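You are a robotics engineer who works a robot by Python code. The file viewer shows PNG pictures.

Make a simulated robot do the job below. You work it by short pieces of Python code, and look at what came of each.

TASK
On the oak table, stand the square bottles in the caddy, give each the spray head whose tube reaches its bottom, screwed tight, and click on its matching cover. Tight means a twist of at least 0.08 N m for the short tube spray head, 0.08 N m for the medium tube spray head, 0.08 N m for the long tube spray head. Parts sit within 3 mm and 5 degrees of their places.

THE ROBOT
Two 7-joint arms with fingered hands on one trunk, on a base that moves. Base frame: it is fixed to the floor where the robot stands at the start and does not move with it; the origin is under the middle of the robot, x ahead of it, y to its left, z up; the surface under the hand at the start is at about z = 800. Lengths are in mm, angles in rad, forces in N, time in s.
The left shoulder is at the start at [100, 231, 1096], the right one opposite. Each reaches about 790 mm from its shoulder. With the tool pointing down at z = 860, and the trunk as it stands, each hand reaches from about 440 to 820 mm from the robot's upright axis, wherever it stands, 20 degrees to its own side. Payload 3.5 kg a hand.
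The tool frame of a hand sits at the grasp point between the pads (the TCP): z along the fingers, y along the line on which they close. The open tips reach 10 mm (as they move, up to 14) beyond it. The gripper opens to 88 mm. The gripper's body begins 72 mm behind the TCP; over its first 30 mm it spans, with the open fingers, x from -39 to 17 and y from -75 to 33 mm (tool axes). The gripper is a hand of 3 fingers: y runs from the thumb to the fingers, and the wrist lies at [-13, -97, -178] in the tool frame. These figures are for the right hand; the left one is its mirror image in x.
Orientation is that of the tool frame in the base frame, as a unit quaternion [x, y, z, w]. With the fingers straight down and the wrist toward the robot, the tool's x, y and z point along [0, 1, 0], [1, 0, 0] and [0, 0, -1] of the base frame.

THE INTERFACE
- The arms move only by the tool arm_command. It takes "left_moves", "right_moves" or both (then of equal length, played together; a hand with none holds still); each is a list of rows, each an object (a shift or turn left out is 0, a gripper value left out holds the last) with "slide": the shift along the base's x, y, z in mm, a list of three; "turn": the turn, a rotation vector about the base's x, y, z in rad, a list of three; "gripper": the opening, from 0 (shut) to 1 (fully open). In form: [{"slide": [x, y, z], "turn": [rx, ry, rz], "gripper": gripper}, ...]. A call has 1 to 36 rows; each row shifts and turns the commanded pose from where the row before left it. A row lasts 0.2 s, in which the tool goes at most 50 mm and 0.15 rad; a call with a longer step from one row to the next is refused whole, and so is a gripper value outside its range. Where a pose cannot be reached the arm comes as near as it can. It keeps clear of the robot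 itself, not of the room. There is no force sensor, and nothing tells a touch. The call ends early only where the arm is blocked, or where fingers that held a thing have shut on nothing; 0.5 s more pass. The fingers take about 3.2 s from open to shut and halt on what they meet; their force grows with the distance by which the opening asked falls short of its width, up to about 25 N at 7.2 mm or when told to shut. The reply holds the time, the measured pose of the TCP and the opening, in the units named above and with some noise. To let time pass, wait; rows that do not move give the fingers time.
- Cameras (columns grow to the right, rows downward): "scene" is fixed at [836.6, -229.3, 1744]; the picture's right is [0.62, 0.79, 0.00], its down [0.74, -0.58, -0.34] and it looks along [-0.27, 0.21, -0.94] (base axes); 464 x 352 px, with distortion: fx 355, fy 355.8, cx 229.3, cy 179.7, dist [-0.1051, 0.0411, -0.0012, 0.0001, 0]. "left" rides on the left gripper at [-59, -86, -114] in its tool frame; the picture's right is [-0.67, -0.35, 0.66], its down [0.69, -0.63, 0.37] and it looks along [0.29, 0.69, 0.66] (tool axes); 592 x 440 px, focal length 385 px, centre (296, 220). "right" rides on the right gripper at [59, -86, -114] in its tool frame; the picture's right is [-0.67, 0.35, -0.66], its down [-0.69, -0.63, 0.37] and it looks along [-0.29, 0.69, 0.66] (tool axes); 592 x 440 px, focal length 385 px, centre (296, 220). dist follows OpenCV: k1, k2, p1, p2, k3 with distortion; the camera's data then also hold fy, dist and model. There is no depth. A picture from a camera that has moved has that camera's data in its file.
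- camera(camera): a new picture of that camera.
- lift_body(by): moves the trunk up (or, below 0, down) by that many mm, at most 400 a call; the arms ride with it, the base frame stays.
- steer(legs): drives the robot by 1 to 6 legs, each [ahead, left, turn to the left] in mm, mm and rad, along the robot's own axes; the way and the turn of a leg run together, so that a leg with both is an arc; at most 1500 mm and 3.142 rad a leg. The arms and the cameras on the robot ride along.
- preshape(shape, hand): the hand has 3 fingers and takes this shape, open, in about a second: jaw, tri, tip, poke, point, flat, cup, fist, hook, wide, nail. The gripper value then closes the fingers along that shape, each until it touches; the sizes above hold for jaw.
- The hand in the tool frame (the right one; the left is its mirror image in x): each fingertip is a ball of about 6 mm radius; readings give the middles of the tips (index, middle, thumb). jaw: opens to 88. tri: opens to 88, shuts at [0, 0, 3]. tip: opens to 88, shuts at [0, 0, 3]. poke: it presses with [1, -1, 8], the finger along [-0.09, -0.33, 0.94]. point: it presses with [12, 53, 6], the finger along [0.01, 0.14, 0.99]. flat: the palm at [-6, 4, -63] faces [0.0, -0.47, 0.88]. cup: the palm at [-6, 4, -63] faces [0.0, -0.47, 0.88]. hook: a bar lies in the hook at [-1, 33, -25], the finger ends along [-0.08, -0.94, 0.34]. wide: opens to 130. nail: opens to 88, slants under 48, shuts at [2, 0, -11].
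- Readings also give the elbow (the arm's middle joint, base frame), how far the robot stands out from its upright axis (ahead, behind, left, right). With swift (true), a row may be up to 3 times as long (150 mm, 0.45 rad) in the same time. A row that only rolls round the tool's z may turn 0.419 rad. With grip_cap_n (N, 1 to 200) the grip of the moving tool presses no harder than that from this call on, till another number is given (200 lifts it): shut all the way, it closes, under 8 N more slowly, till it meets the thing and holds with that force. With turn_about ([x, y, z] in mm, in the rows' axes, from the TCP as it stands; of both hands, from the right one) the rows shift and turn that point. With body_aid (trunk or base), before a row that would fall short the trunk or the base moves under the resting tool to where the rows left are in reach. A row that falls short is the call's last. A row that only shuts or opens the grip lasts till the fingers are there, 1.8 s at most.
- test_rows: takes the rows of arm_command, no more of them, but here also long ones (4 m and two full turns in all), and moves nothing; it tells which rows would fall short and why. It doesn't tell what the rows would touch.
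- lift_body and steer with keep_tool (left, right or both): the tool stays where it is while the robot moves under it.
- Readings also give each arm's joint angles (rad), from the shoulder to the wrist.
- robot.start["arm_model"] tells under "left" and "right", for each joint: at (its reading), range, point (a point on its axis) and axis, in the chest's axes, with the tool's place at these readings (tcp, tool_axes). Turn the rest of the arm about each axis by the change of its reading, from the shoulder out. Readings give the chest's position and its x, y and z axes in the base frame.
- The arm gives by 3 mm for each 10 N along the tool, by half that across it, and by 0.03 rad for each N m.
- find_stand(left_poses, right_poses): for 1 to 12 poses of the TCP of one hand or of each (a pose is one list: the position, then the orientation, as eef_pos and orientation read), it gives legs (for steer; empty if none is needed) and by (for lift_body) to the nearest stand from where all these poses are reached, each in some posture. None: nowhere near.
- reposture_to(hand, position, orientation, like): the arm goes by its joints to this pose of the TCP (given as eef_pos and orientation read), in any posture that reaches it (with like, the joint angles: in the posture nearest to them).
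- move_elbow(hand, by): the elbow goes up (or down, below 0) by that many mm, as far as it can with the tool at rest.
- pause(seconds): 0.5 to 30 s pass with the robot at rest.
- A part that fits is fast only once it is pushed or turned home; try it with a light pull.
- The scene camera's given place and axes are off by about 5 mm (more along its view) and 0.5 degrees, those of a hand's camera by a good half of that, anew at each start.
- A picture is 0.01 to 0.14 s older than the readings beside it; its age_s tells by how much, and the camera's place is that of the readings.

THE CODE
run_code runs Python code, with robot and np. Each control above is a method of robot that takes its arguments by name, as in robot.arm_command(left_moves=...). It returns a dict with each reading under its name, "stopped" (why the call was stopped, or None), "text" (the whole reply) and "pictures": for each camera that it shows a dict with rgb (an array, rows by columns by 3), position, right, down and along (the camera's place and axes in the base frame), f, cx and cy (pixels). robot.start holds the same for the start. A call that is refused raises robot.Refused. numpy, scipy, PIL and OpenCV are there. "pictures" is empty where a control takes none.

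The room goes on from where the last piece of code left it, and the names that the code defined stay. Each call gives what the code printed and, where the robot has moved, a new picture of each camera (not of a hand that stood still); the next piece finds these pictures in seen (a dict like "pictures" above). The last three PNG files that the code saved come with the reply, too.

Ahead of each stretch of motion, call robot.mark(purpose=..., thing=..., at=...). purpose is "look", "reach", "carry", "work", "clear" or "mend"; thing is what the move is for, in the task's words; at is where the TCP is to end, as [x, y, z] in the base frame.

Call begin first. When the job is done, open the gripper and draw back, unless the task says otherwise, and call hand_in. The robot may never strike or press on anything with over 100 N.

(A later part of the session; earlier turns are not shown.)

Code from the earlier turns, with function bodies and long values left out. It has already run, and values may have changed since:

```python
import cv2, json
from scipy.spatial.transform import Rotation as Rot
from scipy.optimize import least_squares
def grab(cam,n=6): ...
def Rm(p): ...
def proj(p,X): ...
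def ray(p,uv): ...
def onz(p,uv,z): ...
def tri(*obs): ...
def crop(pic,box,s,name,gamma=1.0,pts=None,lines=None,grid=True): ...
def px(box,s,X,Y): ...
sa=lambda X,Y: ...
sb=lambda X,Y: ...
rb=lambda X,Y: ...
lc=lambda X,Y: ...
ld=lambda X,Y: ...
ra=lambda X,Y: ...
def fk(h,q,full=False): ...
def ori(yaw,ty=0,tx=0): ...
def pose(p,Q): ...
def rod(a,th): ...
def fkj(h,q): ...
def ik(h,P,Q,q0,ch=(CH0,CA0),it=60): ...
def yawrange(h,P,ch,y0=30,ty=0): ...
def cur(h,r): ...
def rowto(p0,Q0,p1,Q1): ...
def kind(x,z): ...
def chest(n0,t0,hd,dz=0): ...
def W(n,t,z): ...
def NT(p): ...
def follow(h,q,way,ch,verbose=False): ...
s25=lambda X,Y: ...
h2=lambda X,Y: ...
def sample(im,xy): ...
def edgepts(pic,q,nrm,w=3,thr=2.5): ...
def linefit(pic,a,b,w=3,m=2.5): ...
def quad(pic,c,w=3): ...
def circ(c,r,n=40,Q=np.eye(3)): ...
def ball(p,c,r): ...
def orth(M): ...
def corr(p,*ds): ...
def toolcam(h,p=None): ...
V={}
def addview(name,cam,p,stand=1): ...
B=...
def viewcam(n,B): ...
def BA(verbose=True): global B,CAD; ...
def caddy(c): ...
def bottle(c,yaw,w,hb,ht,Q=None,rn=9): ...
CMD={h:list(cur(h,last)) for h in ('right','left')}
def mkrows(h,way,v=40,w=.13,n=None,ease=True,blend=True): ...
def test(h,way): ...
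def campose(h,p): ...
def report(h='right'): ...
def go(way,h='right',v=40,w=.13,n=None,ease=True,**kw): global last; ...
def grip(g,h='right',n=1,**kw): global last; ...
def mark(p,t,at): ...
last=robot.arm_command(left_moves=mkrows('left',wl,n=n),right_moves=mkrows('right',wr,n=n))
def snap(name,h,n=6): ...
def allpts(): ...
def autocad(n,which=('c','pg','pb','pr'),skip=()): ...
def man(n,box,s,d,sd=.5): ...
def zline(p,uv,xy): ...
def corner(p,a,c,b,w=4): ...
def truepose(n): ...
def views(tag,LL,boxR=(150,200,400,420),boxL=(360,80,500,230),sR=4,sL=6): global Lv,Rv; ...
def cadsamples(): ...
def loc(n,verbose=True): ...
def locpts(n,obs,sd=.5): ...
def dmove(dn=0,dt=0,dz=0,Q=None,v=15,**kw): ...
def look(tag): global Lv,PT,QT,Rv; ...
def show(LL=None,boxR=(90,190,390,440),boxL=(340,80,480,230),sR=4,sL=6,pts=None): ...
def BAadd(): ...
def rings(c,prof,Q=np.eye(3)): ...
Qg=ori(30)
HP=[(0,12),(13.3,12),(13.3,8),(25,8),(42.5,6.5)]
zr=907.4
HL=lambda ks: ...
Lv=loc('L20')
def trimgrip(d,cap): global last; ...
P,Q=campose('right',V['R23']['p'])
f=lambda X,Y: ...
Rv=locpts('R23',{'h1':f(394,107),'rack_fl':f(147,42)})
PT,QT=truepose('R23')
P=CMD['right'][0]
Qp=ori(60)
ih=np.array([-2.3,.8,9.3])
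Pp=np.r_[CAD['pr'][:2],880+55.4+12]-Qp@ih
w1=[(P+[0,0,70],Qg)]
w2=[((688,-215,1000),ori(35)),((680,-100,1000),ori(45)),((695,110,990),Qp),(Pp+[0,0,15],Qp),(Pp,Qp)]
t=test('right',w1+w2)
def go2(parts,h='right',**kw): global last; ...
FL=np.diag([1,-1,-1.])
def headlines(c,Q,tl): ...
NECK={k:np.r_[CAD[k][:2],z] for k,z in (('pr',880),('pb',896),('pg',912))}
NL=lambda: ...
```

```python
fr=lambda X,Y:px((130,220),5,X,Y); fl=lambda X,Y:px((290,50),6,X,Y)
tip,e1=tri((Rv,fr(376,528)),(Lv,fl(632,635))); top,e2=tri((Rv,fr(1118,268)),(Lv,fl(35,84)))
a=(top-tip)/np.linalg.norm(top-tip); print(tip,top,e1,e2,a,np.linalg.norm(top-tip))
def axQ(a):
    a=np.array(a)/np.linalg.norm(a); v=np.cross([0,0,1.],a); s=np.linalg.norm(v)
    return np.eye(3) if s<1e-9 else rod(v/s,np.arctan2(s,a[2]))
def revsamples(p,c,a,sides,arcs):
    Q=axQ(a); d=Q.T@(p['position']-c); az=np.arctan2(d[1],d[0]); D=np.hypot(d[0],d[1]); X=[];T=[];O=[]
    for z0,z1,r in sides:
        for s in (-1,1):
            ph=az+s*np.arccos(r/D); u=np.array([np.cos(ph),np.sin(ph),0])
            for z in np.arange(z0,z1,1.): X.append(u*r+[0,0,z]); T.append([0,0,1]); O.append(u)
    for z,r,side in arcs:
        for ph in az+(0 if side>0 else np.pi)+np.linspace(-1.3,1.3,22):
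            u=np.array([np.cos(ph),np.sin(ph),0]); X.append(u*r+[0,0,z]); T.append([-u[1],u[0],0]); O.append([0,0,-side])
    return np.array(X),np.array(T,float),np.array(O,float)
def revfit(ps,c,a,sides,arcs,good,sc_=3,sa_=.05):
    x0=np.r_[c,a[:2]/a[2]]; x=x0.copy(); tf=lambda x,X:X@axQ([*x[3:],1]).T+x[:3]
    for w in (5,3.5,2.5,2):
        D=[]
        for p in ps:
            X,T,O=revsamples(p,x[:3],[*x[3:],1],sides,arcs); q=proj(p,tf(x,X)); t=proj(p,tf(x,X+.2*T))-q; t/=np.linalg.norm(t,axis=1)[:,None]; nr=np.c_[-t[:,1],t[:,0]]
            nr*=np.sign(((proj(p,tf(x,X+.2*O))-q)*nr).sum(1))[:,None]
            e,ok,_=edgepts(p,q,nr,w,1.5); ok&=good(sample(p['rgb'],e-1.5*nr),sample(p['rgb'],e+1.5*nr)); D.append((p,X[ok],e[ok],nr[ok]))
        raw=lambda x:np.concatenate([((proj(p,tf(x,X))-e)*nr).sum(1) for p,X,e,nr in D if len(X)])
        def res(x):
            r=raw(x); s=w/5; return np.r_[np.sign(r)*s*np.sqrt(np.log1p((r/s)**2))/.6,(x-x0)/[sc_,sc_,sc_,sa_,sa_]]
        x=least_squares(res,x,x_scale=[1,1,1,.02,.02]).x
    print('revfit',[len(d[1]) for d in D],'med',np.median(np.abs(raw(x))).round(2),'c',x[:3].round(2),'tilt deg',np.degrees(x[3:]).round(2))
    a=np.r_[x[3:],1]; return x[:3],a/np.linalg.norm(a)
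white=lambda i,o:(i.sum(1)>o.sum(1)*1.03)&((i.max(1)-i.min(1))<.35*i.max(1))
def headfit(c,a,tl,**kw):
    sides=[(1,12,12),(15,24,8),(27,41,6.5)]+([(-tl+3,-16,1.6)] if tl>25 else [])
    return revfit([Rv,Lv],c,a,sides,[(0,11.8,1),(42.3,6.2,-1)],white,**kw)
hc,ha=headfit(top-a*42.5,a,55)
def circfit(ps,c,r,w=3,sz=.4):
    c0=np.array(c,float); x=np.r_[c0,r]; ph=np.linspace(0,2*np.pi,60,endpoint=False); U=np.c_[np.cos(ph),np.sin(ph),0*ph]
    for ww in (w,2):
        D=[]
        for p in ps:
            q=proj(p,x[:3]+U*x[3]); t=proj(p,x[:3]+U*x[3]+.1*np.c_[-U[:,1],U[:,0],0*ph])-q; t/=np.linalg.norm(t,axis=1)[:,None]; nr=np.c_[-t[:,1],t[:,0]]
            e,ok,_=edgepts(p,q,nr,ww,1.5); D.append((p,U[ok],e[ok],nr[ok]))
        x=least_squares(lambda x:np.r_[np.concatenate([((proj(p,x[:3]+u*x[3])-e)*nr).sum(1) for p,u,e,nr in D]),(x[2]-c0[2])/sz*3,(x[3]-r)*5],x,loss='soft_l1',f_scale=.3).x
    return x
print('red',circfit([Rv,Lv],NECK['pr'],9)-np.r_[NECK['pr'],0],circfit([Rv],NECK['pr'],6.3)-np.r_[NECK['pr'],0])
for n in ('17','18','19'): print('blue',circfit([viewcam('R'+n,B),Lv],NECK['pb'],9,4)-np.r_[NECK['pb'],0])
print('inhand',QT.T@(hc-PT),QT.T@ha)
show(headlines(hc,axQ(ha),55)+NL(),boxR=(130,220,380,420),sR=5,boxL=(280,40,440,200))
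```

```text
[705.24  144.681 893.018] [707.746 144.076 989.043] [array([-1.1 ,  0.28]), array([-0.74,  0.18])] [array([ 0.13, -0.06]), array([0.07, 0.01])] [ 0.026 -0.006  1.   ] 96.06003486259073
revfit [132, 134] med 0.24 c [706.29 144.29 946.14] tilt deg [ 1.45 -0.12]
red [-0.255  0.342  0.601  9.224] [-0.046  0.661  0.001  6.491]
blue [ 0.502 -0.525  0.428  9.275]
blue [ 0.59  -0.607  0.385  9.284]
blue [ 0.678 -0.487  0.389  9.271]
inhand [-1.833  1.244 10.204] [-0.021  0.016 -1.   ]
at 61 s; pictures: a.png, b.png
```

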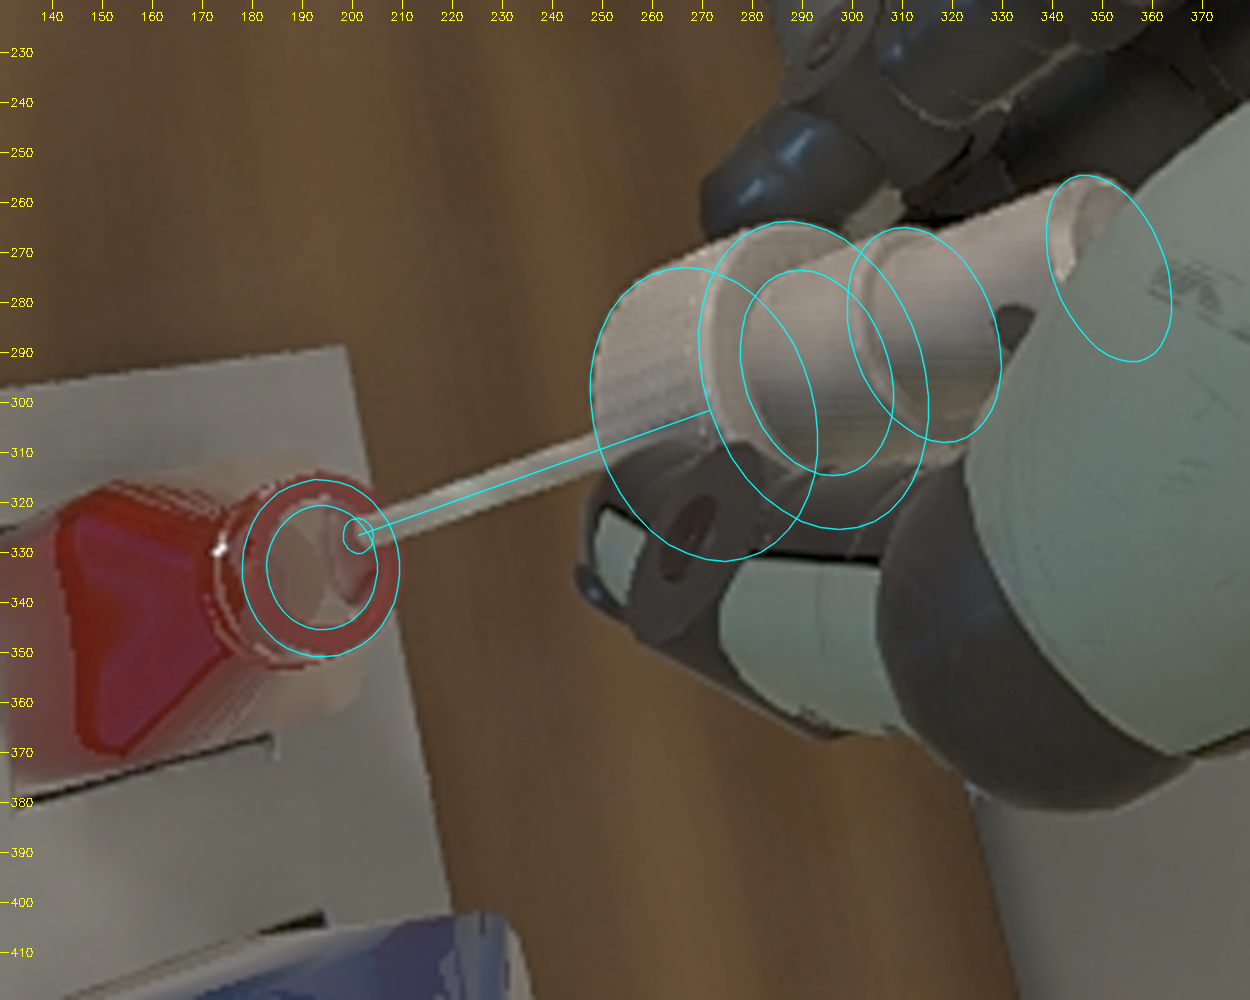

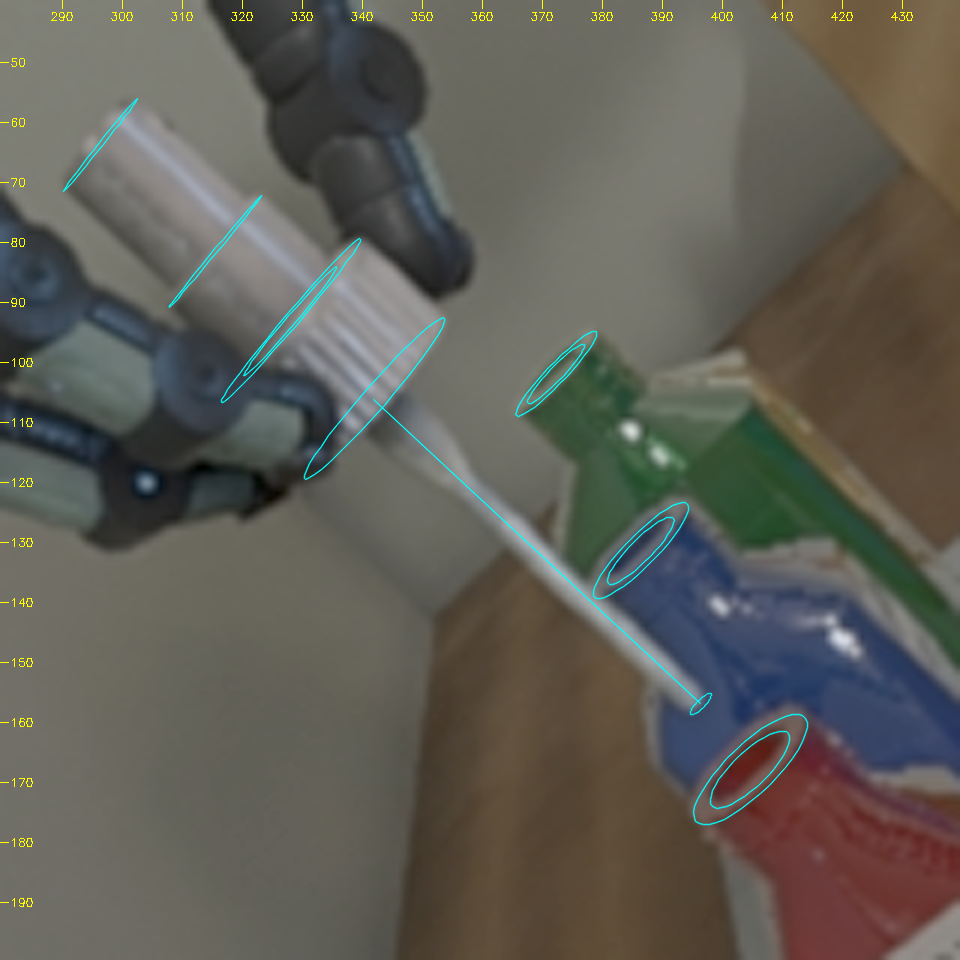

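```python
NECK['pr']=NECK['pr']+[-.2,.4,.3]; NECK['pb']=NECK['pb']+[.6,-.5,.3]
ih=QT.T@(hc-PT); ia=QT.T@ha
EB=Rot.from_rotvec([.004,-.001,0]).as_matrix()
def hp(c,yaw,ty=0):
    Q=ori(yaw,ty); Q=axQ(Q@ia).T@Q
    return np.array(c)-Q@ih,EB.T@Q
N=NECK['pr']; off=np.array([.4,0,0])
w_=[hp(N+off+[0,0,58],66),hp(N+off+[0,0,40],80),hp(N+off+[0,0,18],108),hp(N+off+[0,0,2.5],108)]
t=test('right',w_); print(t); assert 'every' in t
go(w_,v=14,w=.12)
def headlook(tag,boxL,tl=0,fit=True):
    global hc,ha
    look(tag); c=PT+QT@ih; a=QT@ia; print('pred-neck',c-N,np.degrees(a[:2]))
    if fit:
        hc,ha=headfit(c,a,tl,sc_=1.5,sa_=.03); print('fit-neck',hc-N,'inhand',QT.T@(hc-PT),QT.T@ha)
    else: hc,ha=c,a
    show(rings(hc,HP,axQ(ha))+[circ(N,9.2)],boxR=(170,220,390,400),sR=5,boxL=boxL,sL=7)
BLr=(350,110,480,240)
headlook('25',BLr)
```

```text
every row is in reach
right stop None t 63.2 P [706.1 141.2 892.1] dP [ 0.3 -0.8 -0.8] dR [ 3.  1. -3.] w 17.5 tips [[5.2, 14.2, 2.6], [-9.3, 15.2, 2.8], [-0.2, -15.3, 1.7]]
  q [1.45, 0.635, -0.749, 0.96, 2.248, -1.733, -0.56] elbow [ 462. -270. 1029.] chest [105.2, 81.8, 1079.6]
loc R25 83 med 0.21 [ 0.5  1.  -1.6  1.3 -0.2  1. ]
loc L25 178 med 0.12 [ 0.2 -0.7 -0.  -0.2 -0.2  0.1]
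true [706.173 140.676 893.695] true-cmd [ 0.399 -1.335  0.752] [ 3.  0. -7.]
pred-neck [ 0.799 -1.355  3.248] [0.077 0.056]
revfit [61, 24] med 0.24 c [707.71 141.56 884.72] tilt deg [-0.55 -0.74]
fit-neck [ 0.828 -2.42   4.418] inhand [-1.562  0.238  9.014] [-0.006  0.006 -1.   ]
at 63 s; pictures: scene, right, a.png, b.png
```

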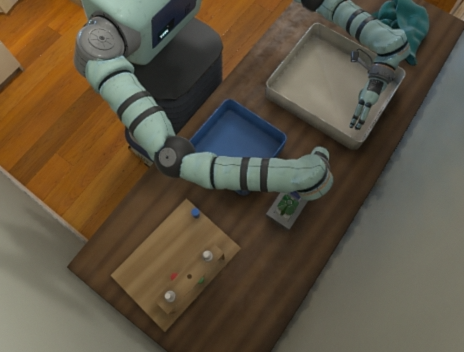

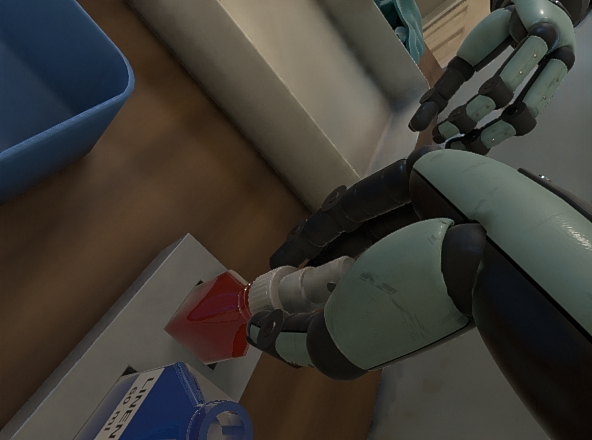

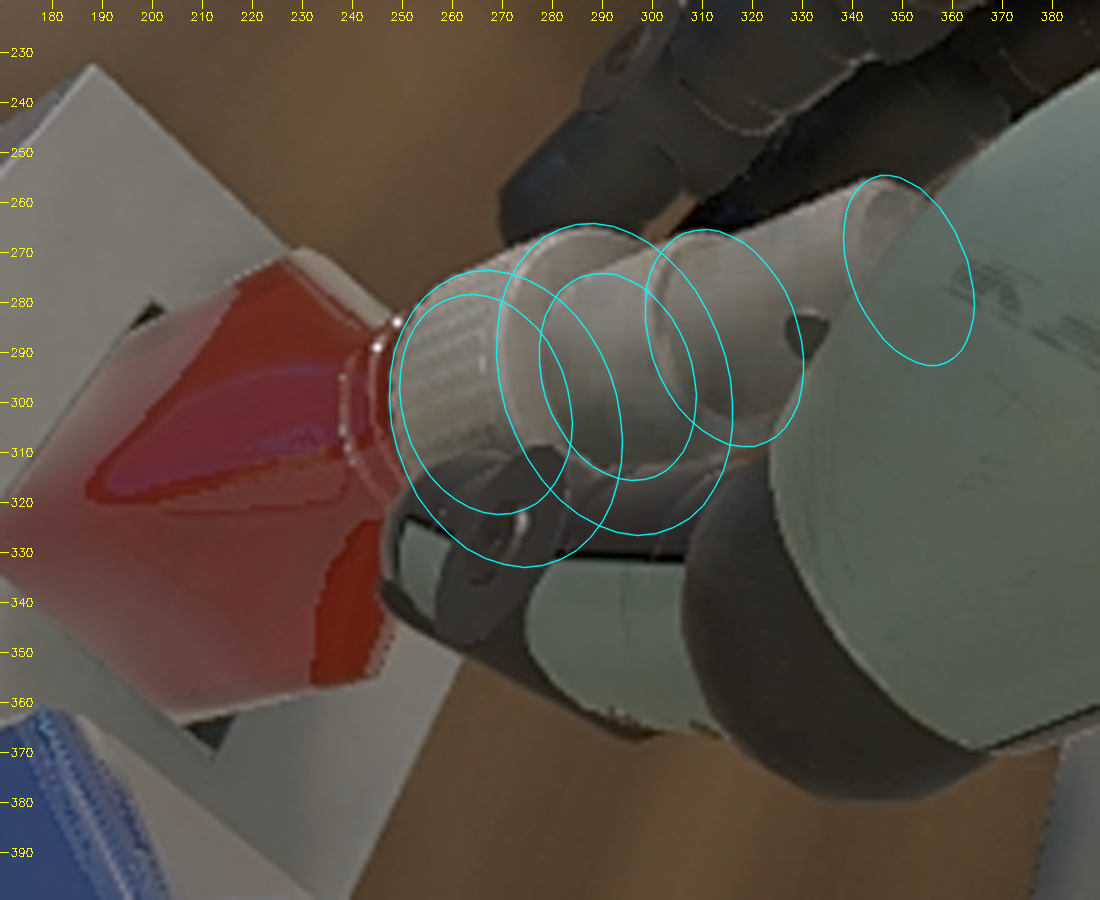

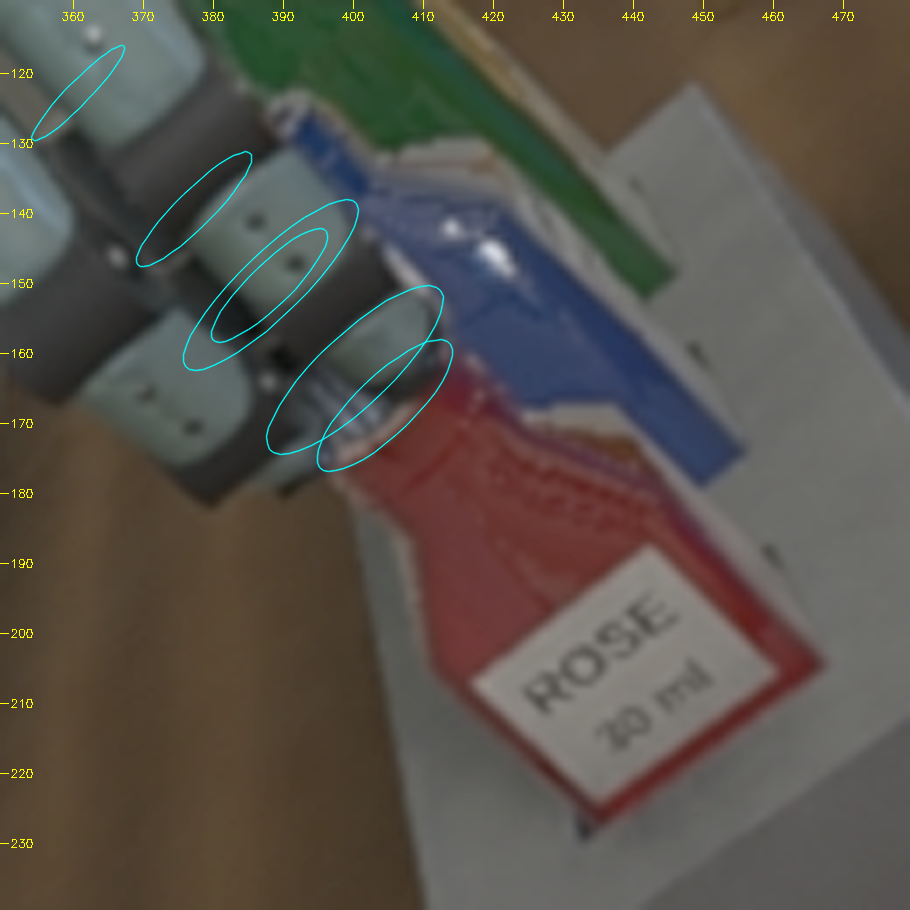

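```python
P,Q=CMD['right']; P=P+[-.6,1.2,0]
go([(P+[0,0,-1],Q),(P+[0,0,-9.5],Q)],v=3.5)
headlook('26',BLr,fit=False)
```

```text
right stop None t 64.5 P [704.9 140.5 883.9] dP [-0.3 -2.7  0.5] dR [ 3.  1. -5.] w 18.2 tips [[5.2, 14.2, 2.6], [-9.3, 15.2, 2.8], [-0.2, -15.3, 1.7]]
  q [1.436, 0.63, -0.747, 0.96, 2.232, -1.717, -0.574] elbow [ 461. -270. 1024.] chest [105.0, 81.7, 1079.7]
loc R26 77 med 0.15 [ 0.8  0.4 -1.8  1.6 -1.2 -0.2]
loc L26 165 med 0.13 [ 0.2 -0.7 -0.2 -0.5 -0.2  0.1]
true [705.376 141.351 885.297] true-cmd [ 0.202 -1.86   1.854] [ 2. -0. -7.]
pred-neck [ 0.008 -0.688 -5.151] [0.042 0.103]
at 65 s; pictures: scene, right, a.png, b.png
```

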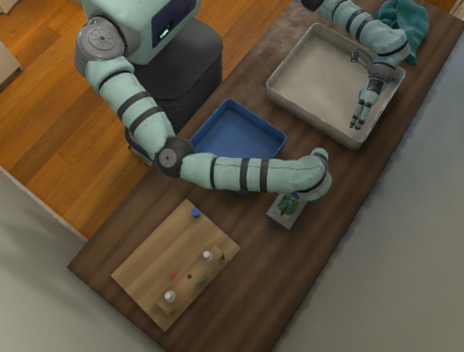

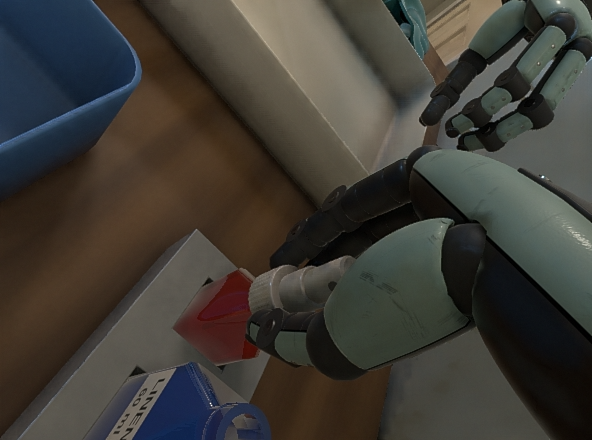

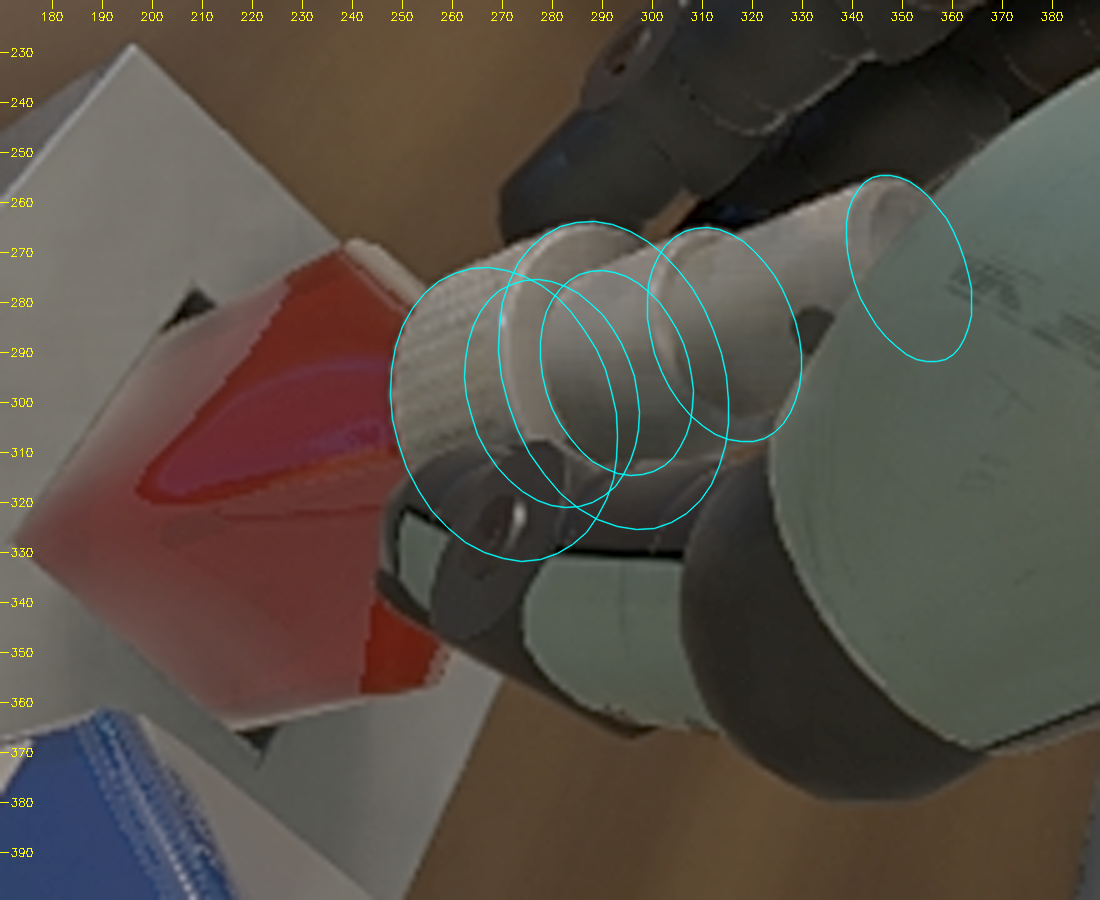

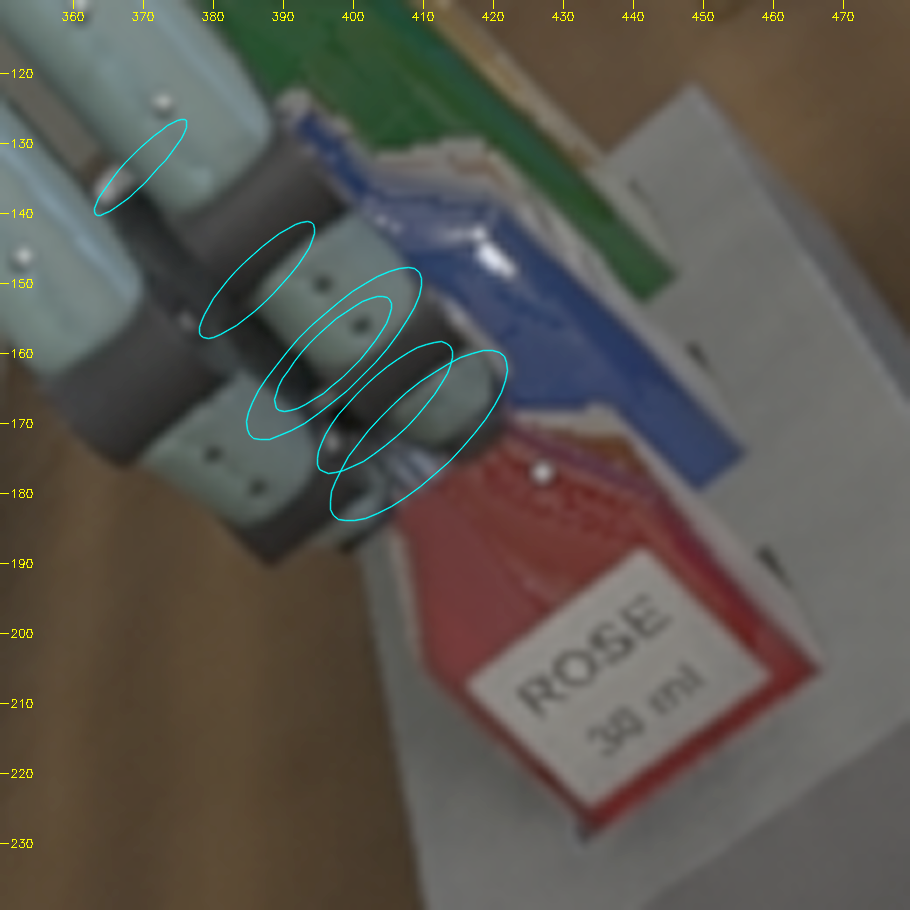

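```python
def shift(pa,pb,box):
    x0,y0,x1,y1=box; g=lambda p:cv2.cvtColor(p['rgb'],cv2.COLOR_RGB2GRAY).astype(np.float32)
    a=g(pa)[y0:y1,x0:x1]; b=g(pb); m=cv2.matchTemplate(b[y0-12:y1+12,x0-12:x1+12],a,cv2.TM_CCOEFF_NORMED); l=cv2.minMaxLoc(m)[3]
    M=np.array([[1,0,x0-12+l[0]],[0,1,y0-12+l[1]]],np.float32)
    cc,M=cv2.findTransformECC(a,b,M,cv2.MOTION_TRANSLATION,(3,50,1e-4),None,1)
    return (M[:,2]-[x0,y0]).round(2),round(cc,3)
mark('work','short tube spray head',CMD['right'][0]-[0,0,5])
dmove(0,.4,-1.5)
headlook('27',BLr,fit=False)
for a,b in (('25','26'),('26','27')):
    print('finger',shift(V['L'+a]['p'],V['L'+b]['p'],(365,150,392,178) if a=='25' else (372,160,398,186)),'label',shift(V['L'+a]['p'],V['L'+b]['p'],(420,190,460,222)),'caddy',shift(V['L'+a]['p'],V['L'+b]['p'],(435,110,470,135)),'inhand',shift(V['R'+a]['p'],V['R'+b]['p'],(262,268,320,303)))
```

```text
right stop None t 65.2 P [706.3 141.8 884.9] dP [ 1.2 -1.8  3. ] dR [ 3.  1. -5.] w 18.2 tips [[5.2, 14.2, 2.6], [-9.3, 15.2, 2.8], [0.4, -14.2, 1.8]]
  q [1.436, 0.627, -0.747, 0.953, 2.231, -1.716, -0.578] elbow [ 463. -267. 1025.] chest [102.7, 81.2, 1079.7]
loc R27 74 med 0.12 [ 1.4  0.1 -1.3  0.9 -1.3  0.2]
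loc L27 165 med 0.11 [ 0.1 -0.6 -0.2 -0.9 -0.6 -0.2]
true [705.41  141.916 884.596] true-cmd [ 0.347 -1.679  2.654] [ 3. -1. -7.]
pred-neck [ 0.049 -0.114 -5.848] [0.003 0.051]
finger (array([9.22, 8.75]), 0.973) label (array([-1.03,  0.41]), 0.984) caddy (array([0.  , 0.13]), 0.996) inhand (array([ 0.8 , -0.67]), 0.954)
finger (array([0.08, 1.5 ]), 0.964) label (array([-0.09,  0.64]), 0.986) caddy (array([-0.44,  0.38]), 0.996) inhand (array([ 1.35, -0.44]), 0.95)
at 65 s; pictures: scene, a.png, b.png
```

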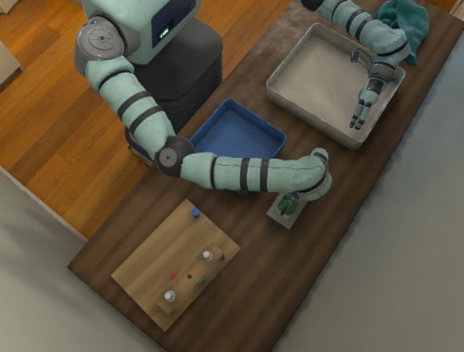

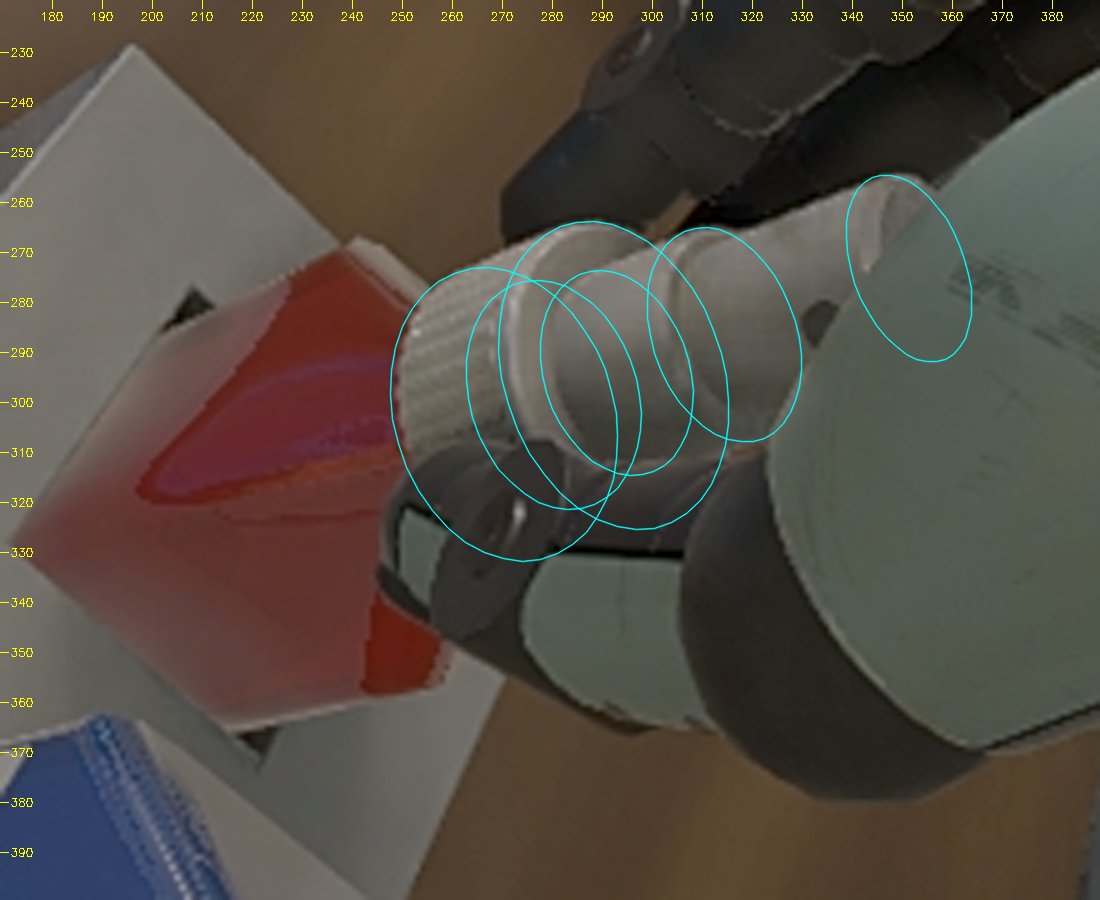

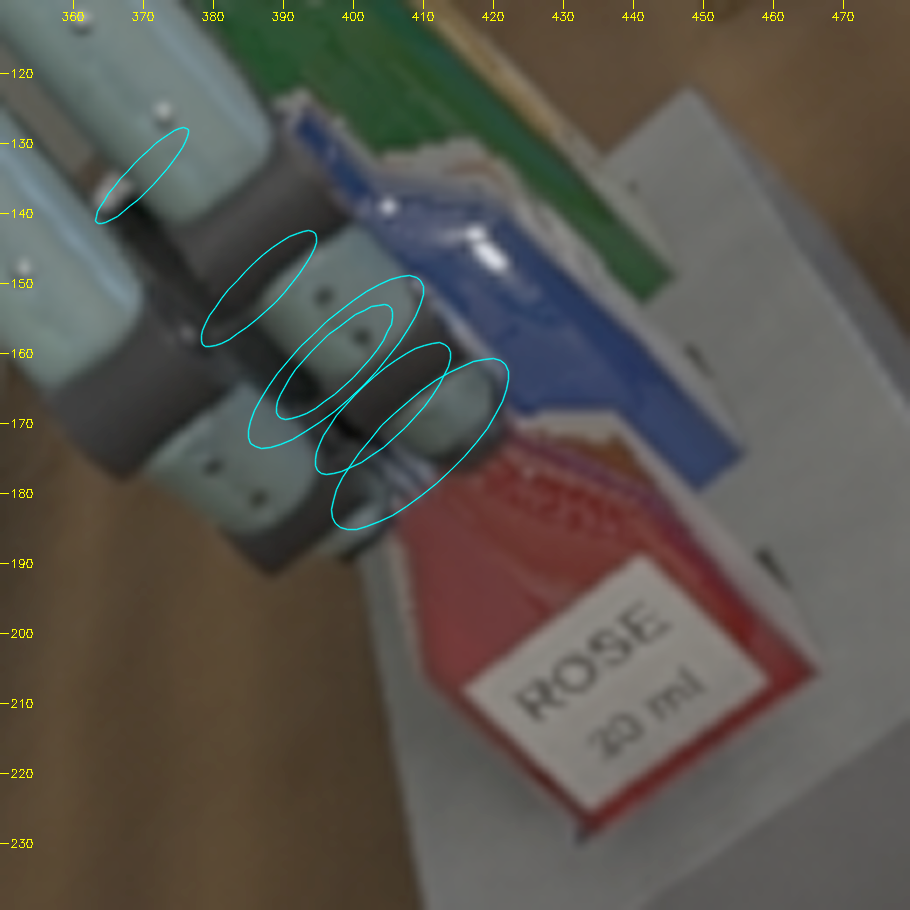

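```python
ih=ih+[0,0,-1.2]
c0=CMD['right'][0]+EB@CMD['right'][1]@ih; print(c0-N)
def stroke(y0,y1,ca,cb,w=.14,g=None,**kw):
    n=int(abs(y1-y0)/8)+1
    way=[hp(ca+(cb-ca)*s,y0+(y1-y0)*s)+((g,) if g is not None else ()) for s in np.linspace(0,1,n+1)[1:]]
    t=test('right',way[::2]+[way[-1]]); assert 'every' in t,t
    go(way,w=w,**kw)
c1=np.r_[N[:2]+[-.4,.4],c0[2]-.3]
stroke(108,17,c0,c1)
headlook('28',BLr)
```

```text
[-0.33   1.558 -7.3  ]
right stop None t 68.3 P [704.9 145.1 882.3] dP [ 0.3 -0.8  0.7] dR [-1. -4. -1.] w 16.9 tips [[5.2, 14.2, 2.6], [-10.5, 14.8, 2.4], [0.4, -14.2, 1.8]]
  q [1.475, 0.784, -1.072, 1.597, 1.309, -1.62, 1.581] elbow [ 454. -306. 1043.] chest [104.2, 82.8, 1078.3]
loc R28 96 med 0.19 [ 1.3 -0.  -1.2  0.3 -1.1  0.5]
loc L28 213 med 0.13 [ 0.1 -0.7 -0.  -0.8 -0.4 -0. ]
true [704.6   144.758 884.407] true-cmd [ 0.029 -1.149  2.765] [-2. -6. -3.]
pred-neck [-0.331 -0.804 -4.818] [-0.281  0.32 ]
revfit [58, 55] med 0.32 c [705.66 143.34 875.49] tilt deg [ 2.11 -1.76]
fit-neck [-1.229 -0.64  -4.808] inhand [-1.416  0.432  8.968] [-0.068  0.045 -0.997]
at 68 s; pictures: scene, right, a.png, b.png
```

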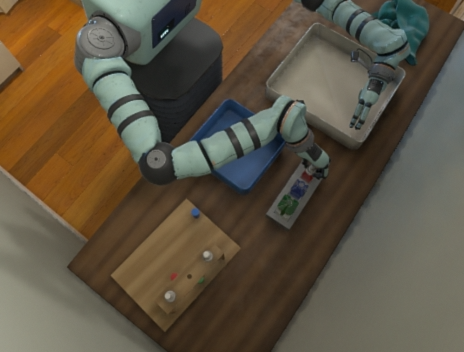

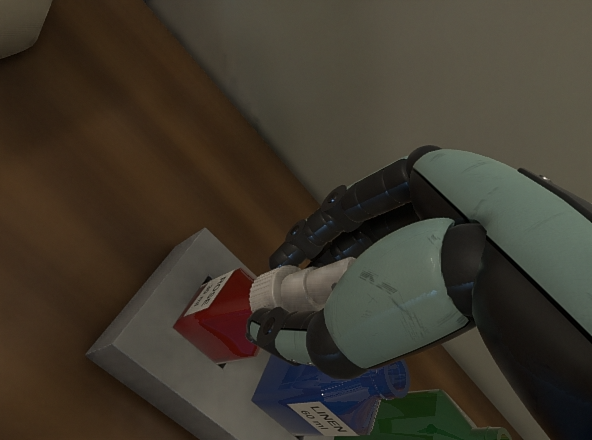

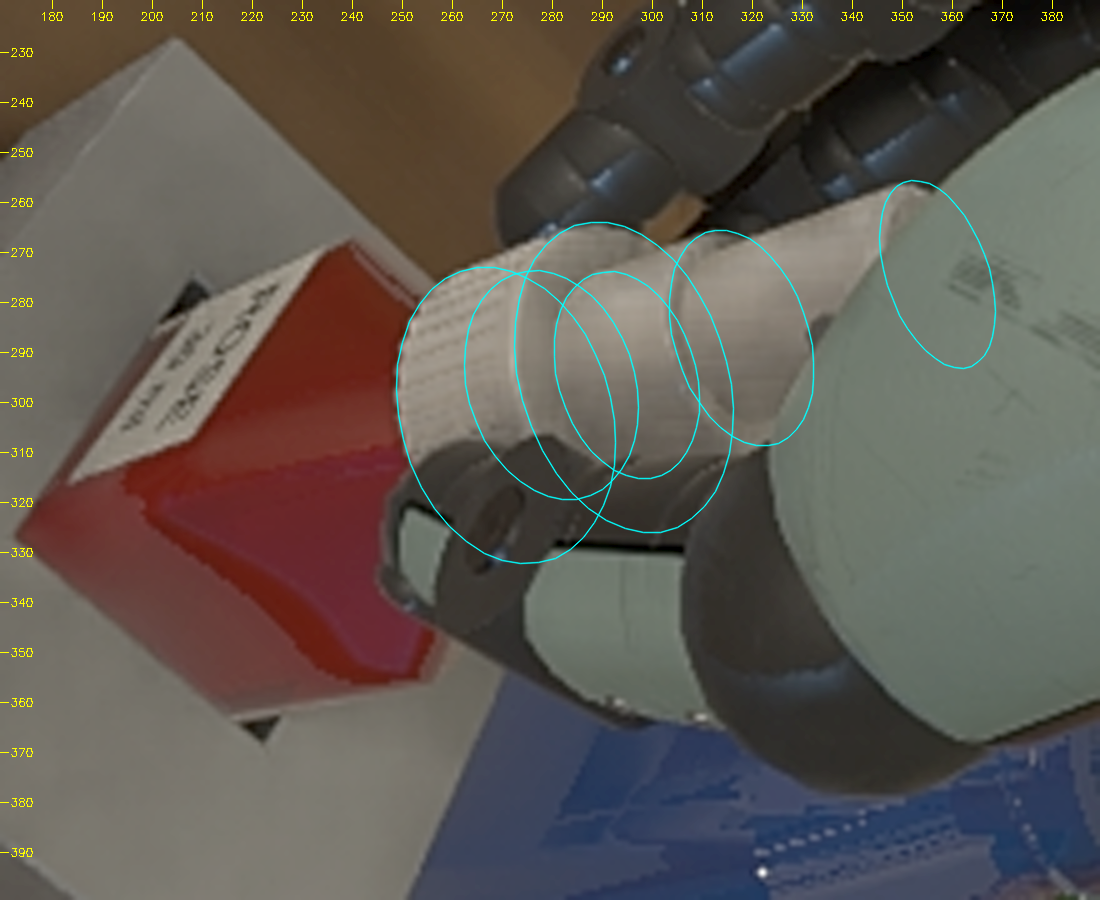

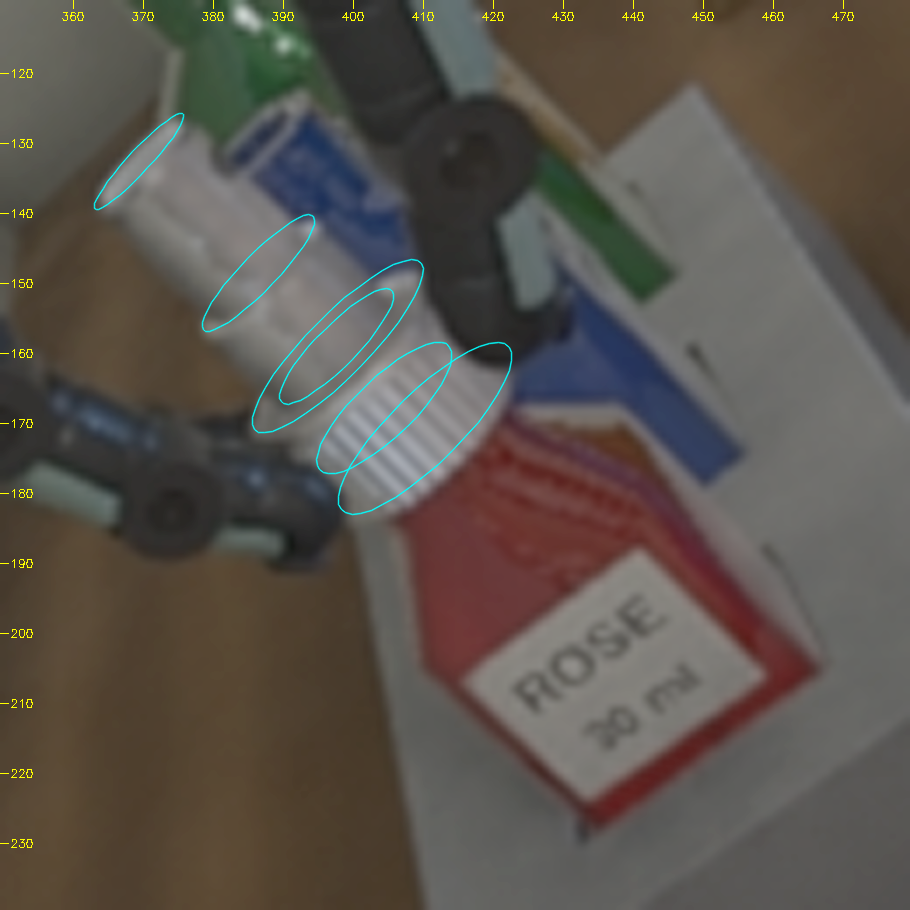

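```python
c2=np.r_[N[:2]+[0,1.0],c1[2]-.3]
stroke(17,-20,c1,c2)
headlook('29',BLr)
s_=corr(grab('scene',4),B['scene']); crop(s_,(260,70,400,240),6,'c.png',.7,pts=allpts())
```

```text
right stop None t 70.2 P [705.1 147.1 881.9] dP [-1.2 -0.3  0.6] dR [-3. -3.  1.] w 17.4 tips [[5.2, 14.2, 2.6], [-8.9, 15.3, 3.0], [0.4, -14.2, 1.8]]
  q [1.6, 0.609, -1.18, 1.408, 1.534, -2.126, 2.402] elbow [ 472. -244. 1056.] chest [104.3, 82.8, 1078.3]
loc R29 152 med 0.14 [ 1.7 -1.2 -0.9  0.2 -1.4 -0.7]
loc L29 199 med 0.1 [ 0.1 -0.7  0.  -0.5 -0.4 -0. ]
true [704.955 146.564 883.703] true-cmd [-1.321 -0.789  2.361] [-1. -2. -1.]
pred-neck [-1.314  0.163 -5.526] [-0.06   0.302]
revfit [56, 76] med 0.26 c [705.04 144.81 875.51] tilt deg [-1.92 -0.07]
fit-neck [-1.842  0.829 -4.793] inhand [-1.408  0.533  8.246] [-0.038 -0.012 -0.999]
at 70 s; pictures: scene, right, a.png, b.png, c.png
```

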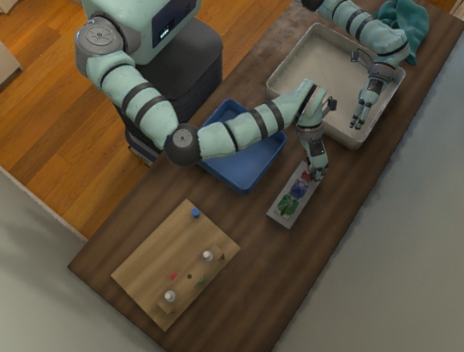

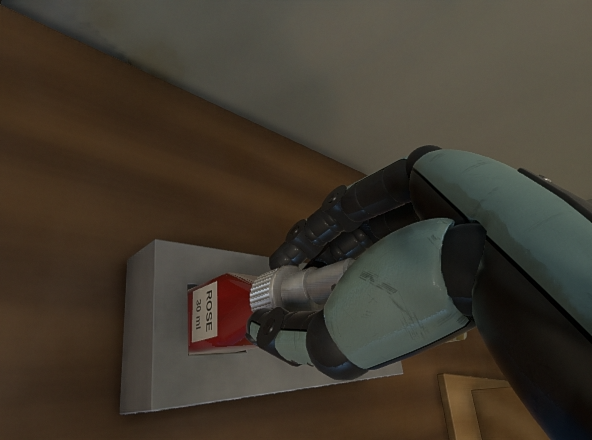

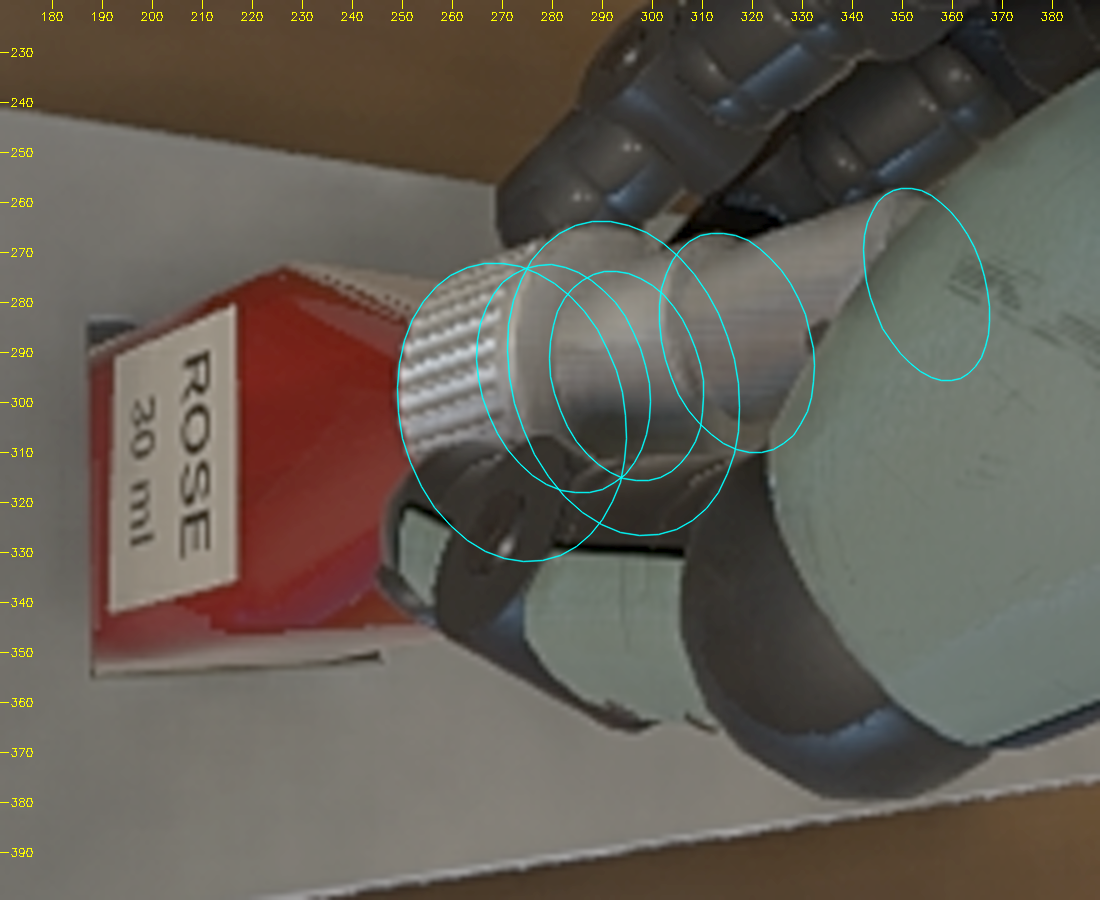

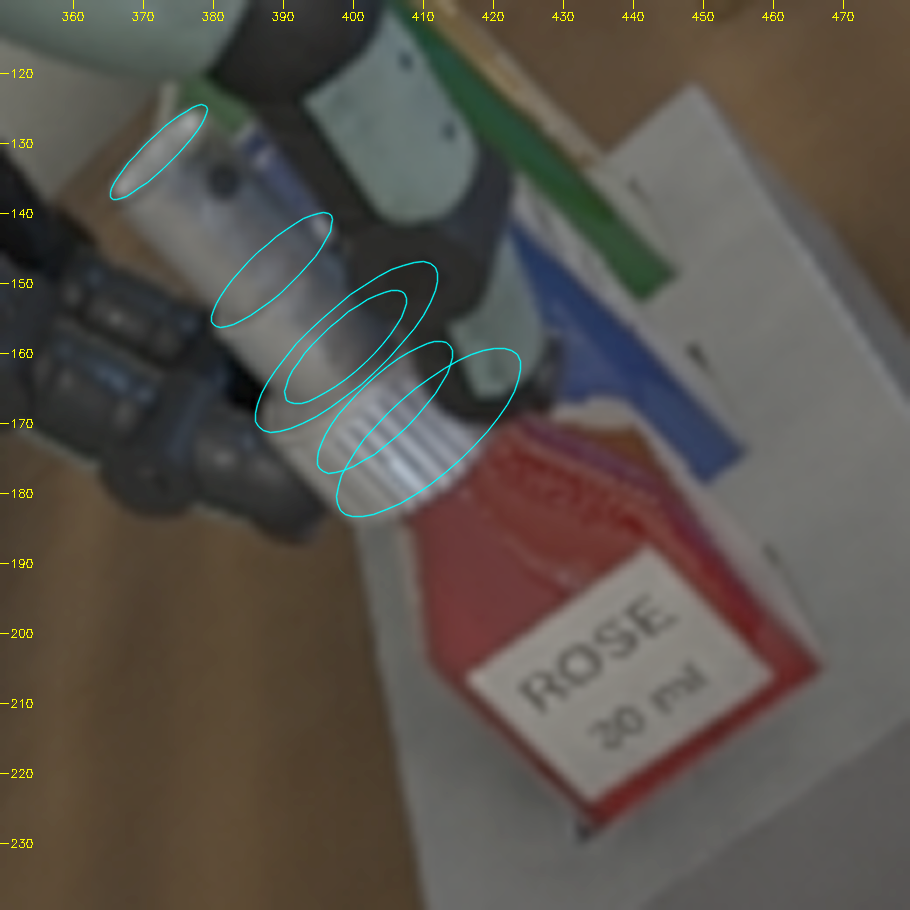

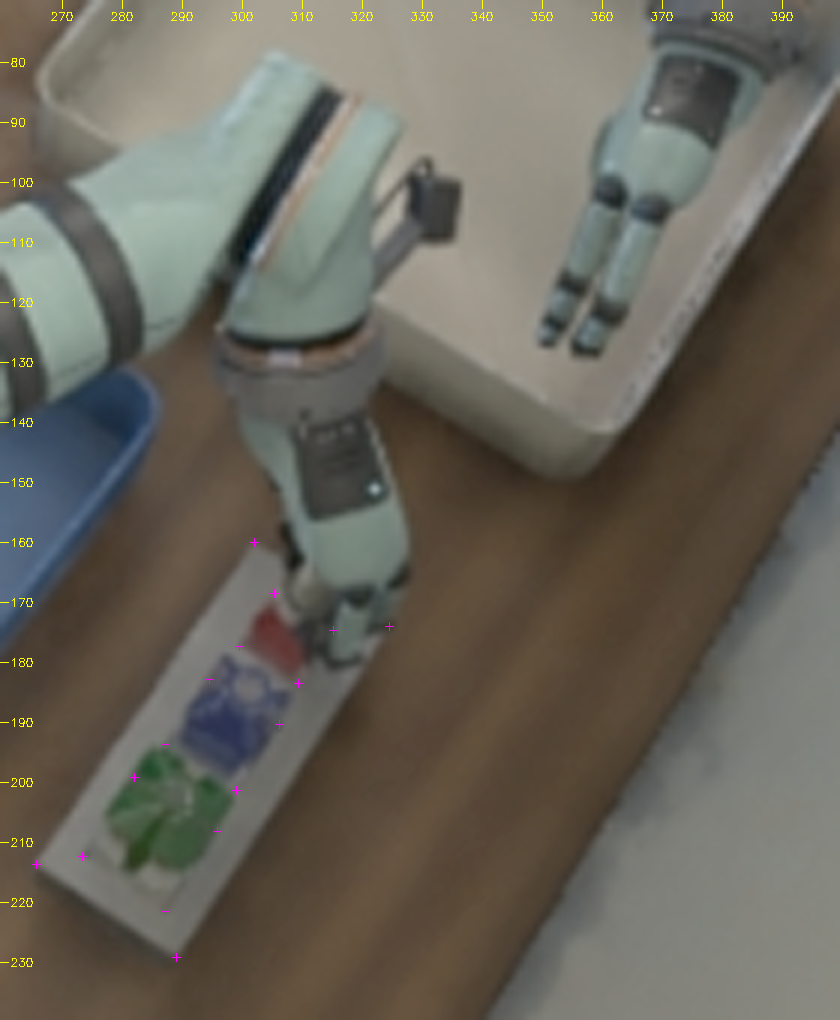

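```python
def ff(yaw): return np.array([np.interp(yaw,[-20,17,108],[1.,0,-.3]),np.interp(yaw,[-20,17,108],[.8,1.,1.5]),0])
def rewind(y0,y1,c,g=.42,cap=14):
    global ih,ia,last
    last=robot.arm_command(right_moves=[{'slide':[0,0,1.5]},{'gripper':g}]); CMD['right'][0]=CMD['right'][0]+[0,0,1.5]; report()
    if last['right_gripper_width']<30: grip(g)
    ih=np.array([-1.6,.6,10.]); ia=np.array([0,0,-1.])
    stroke(y0,y1,c+ff(y0),c+ff(y1),w=.145)
c=N+[-.3,0,-5.6]
rewind(-20,108,c)
look('30'); hc,ha=headfit(N+[0,0,-5.2],np.array([0,0,1.]),0,sc_=1,sa_=.02); print(hc-N,QT.T@(hc-PT))
show(rings(hc,HP,axQ(ha)),boxR=(170,220,390,400),sR=5,boxL=BLr,sL=7)
```

```text
right stop None t 71.7 P [706.3 147.  883.6] dP [ 0.  -0.4  0.8] dR [-3. -3.  1.] w 36.1 tips [[5.1, 24.1, 2.3], [-10.2, 23.7, 2.7], [-0.1, -24.9, 1.4]]
  q [1.602, 0.609, -1.178, 1.407, 1.534, -2.124, 2.398] elbow [ 472. -244. 1056.] chest [104.5, 83.0, 1078.3]
right stop None t 75.8 P [704.7 143.6 885.2] dP [-0.3 -0.8  0.5] dR [8. 2. 1.] w 36.6 tips [[5.1, 24.1, 2.3], [-10.2, 23.7, 2.7], [-0.1, -24.9, 1.4]]
  q [1.463, 0.616, -0.761, 0.92, 2.257, -1.754, -0.564] elbow [ 465. -266. 1028.] chest [104.7, 82.7, 1078.3]
loc R30 69 med 0.16 [ 0.8  1.2 -0.4  1.2 -0.6  0.3]
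loc L30 163 med 0.11 [ 0.  -0.6 -0.  -0.7 -0.5 -0.2]
true [705.463 142.218 885.887] true-cmd [ 0.512 -2.196  1.187] [ 3.  3. -0.]
revfit [79, 31] med 0.22 c [706.83 142.81 874.39] tilt deg [0.61 1.08]
[-0.058 -1.174 -5.912] [-1.531  0.136 11.492]
at 76 s; pictures: scene, right, a.png, b.png
```

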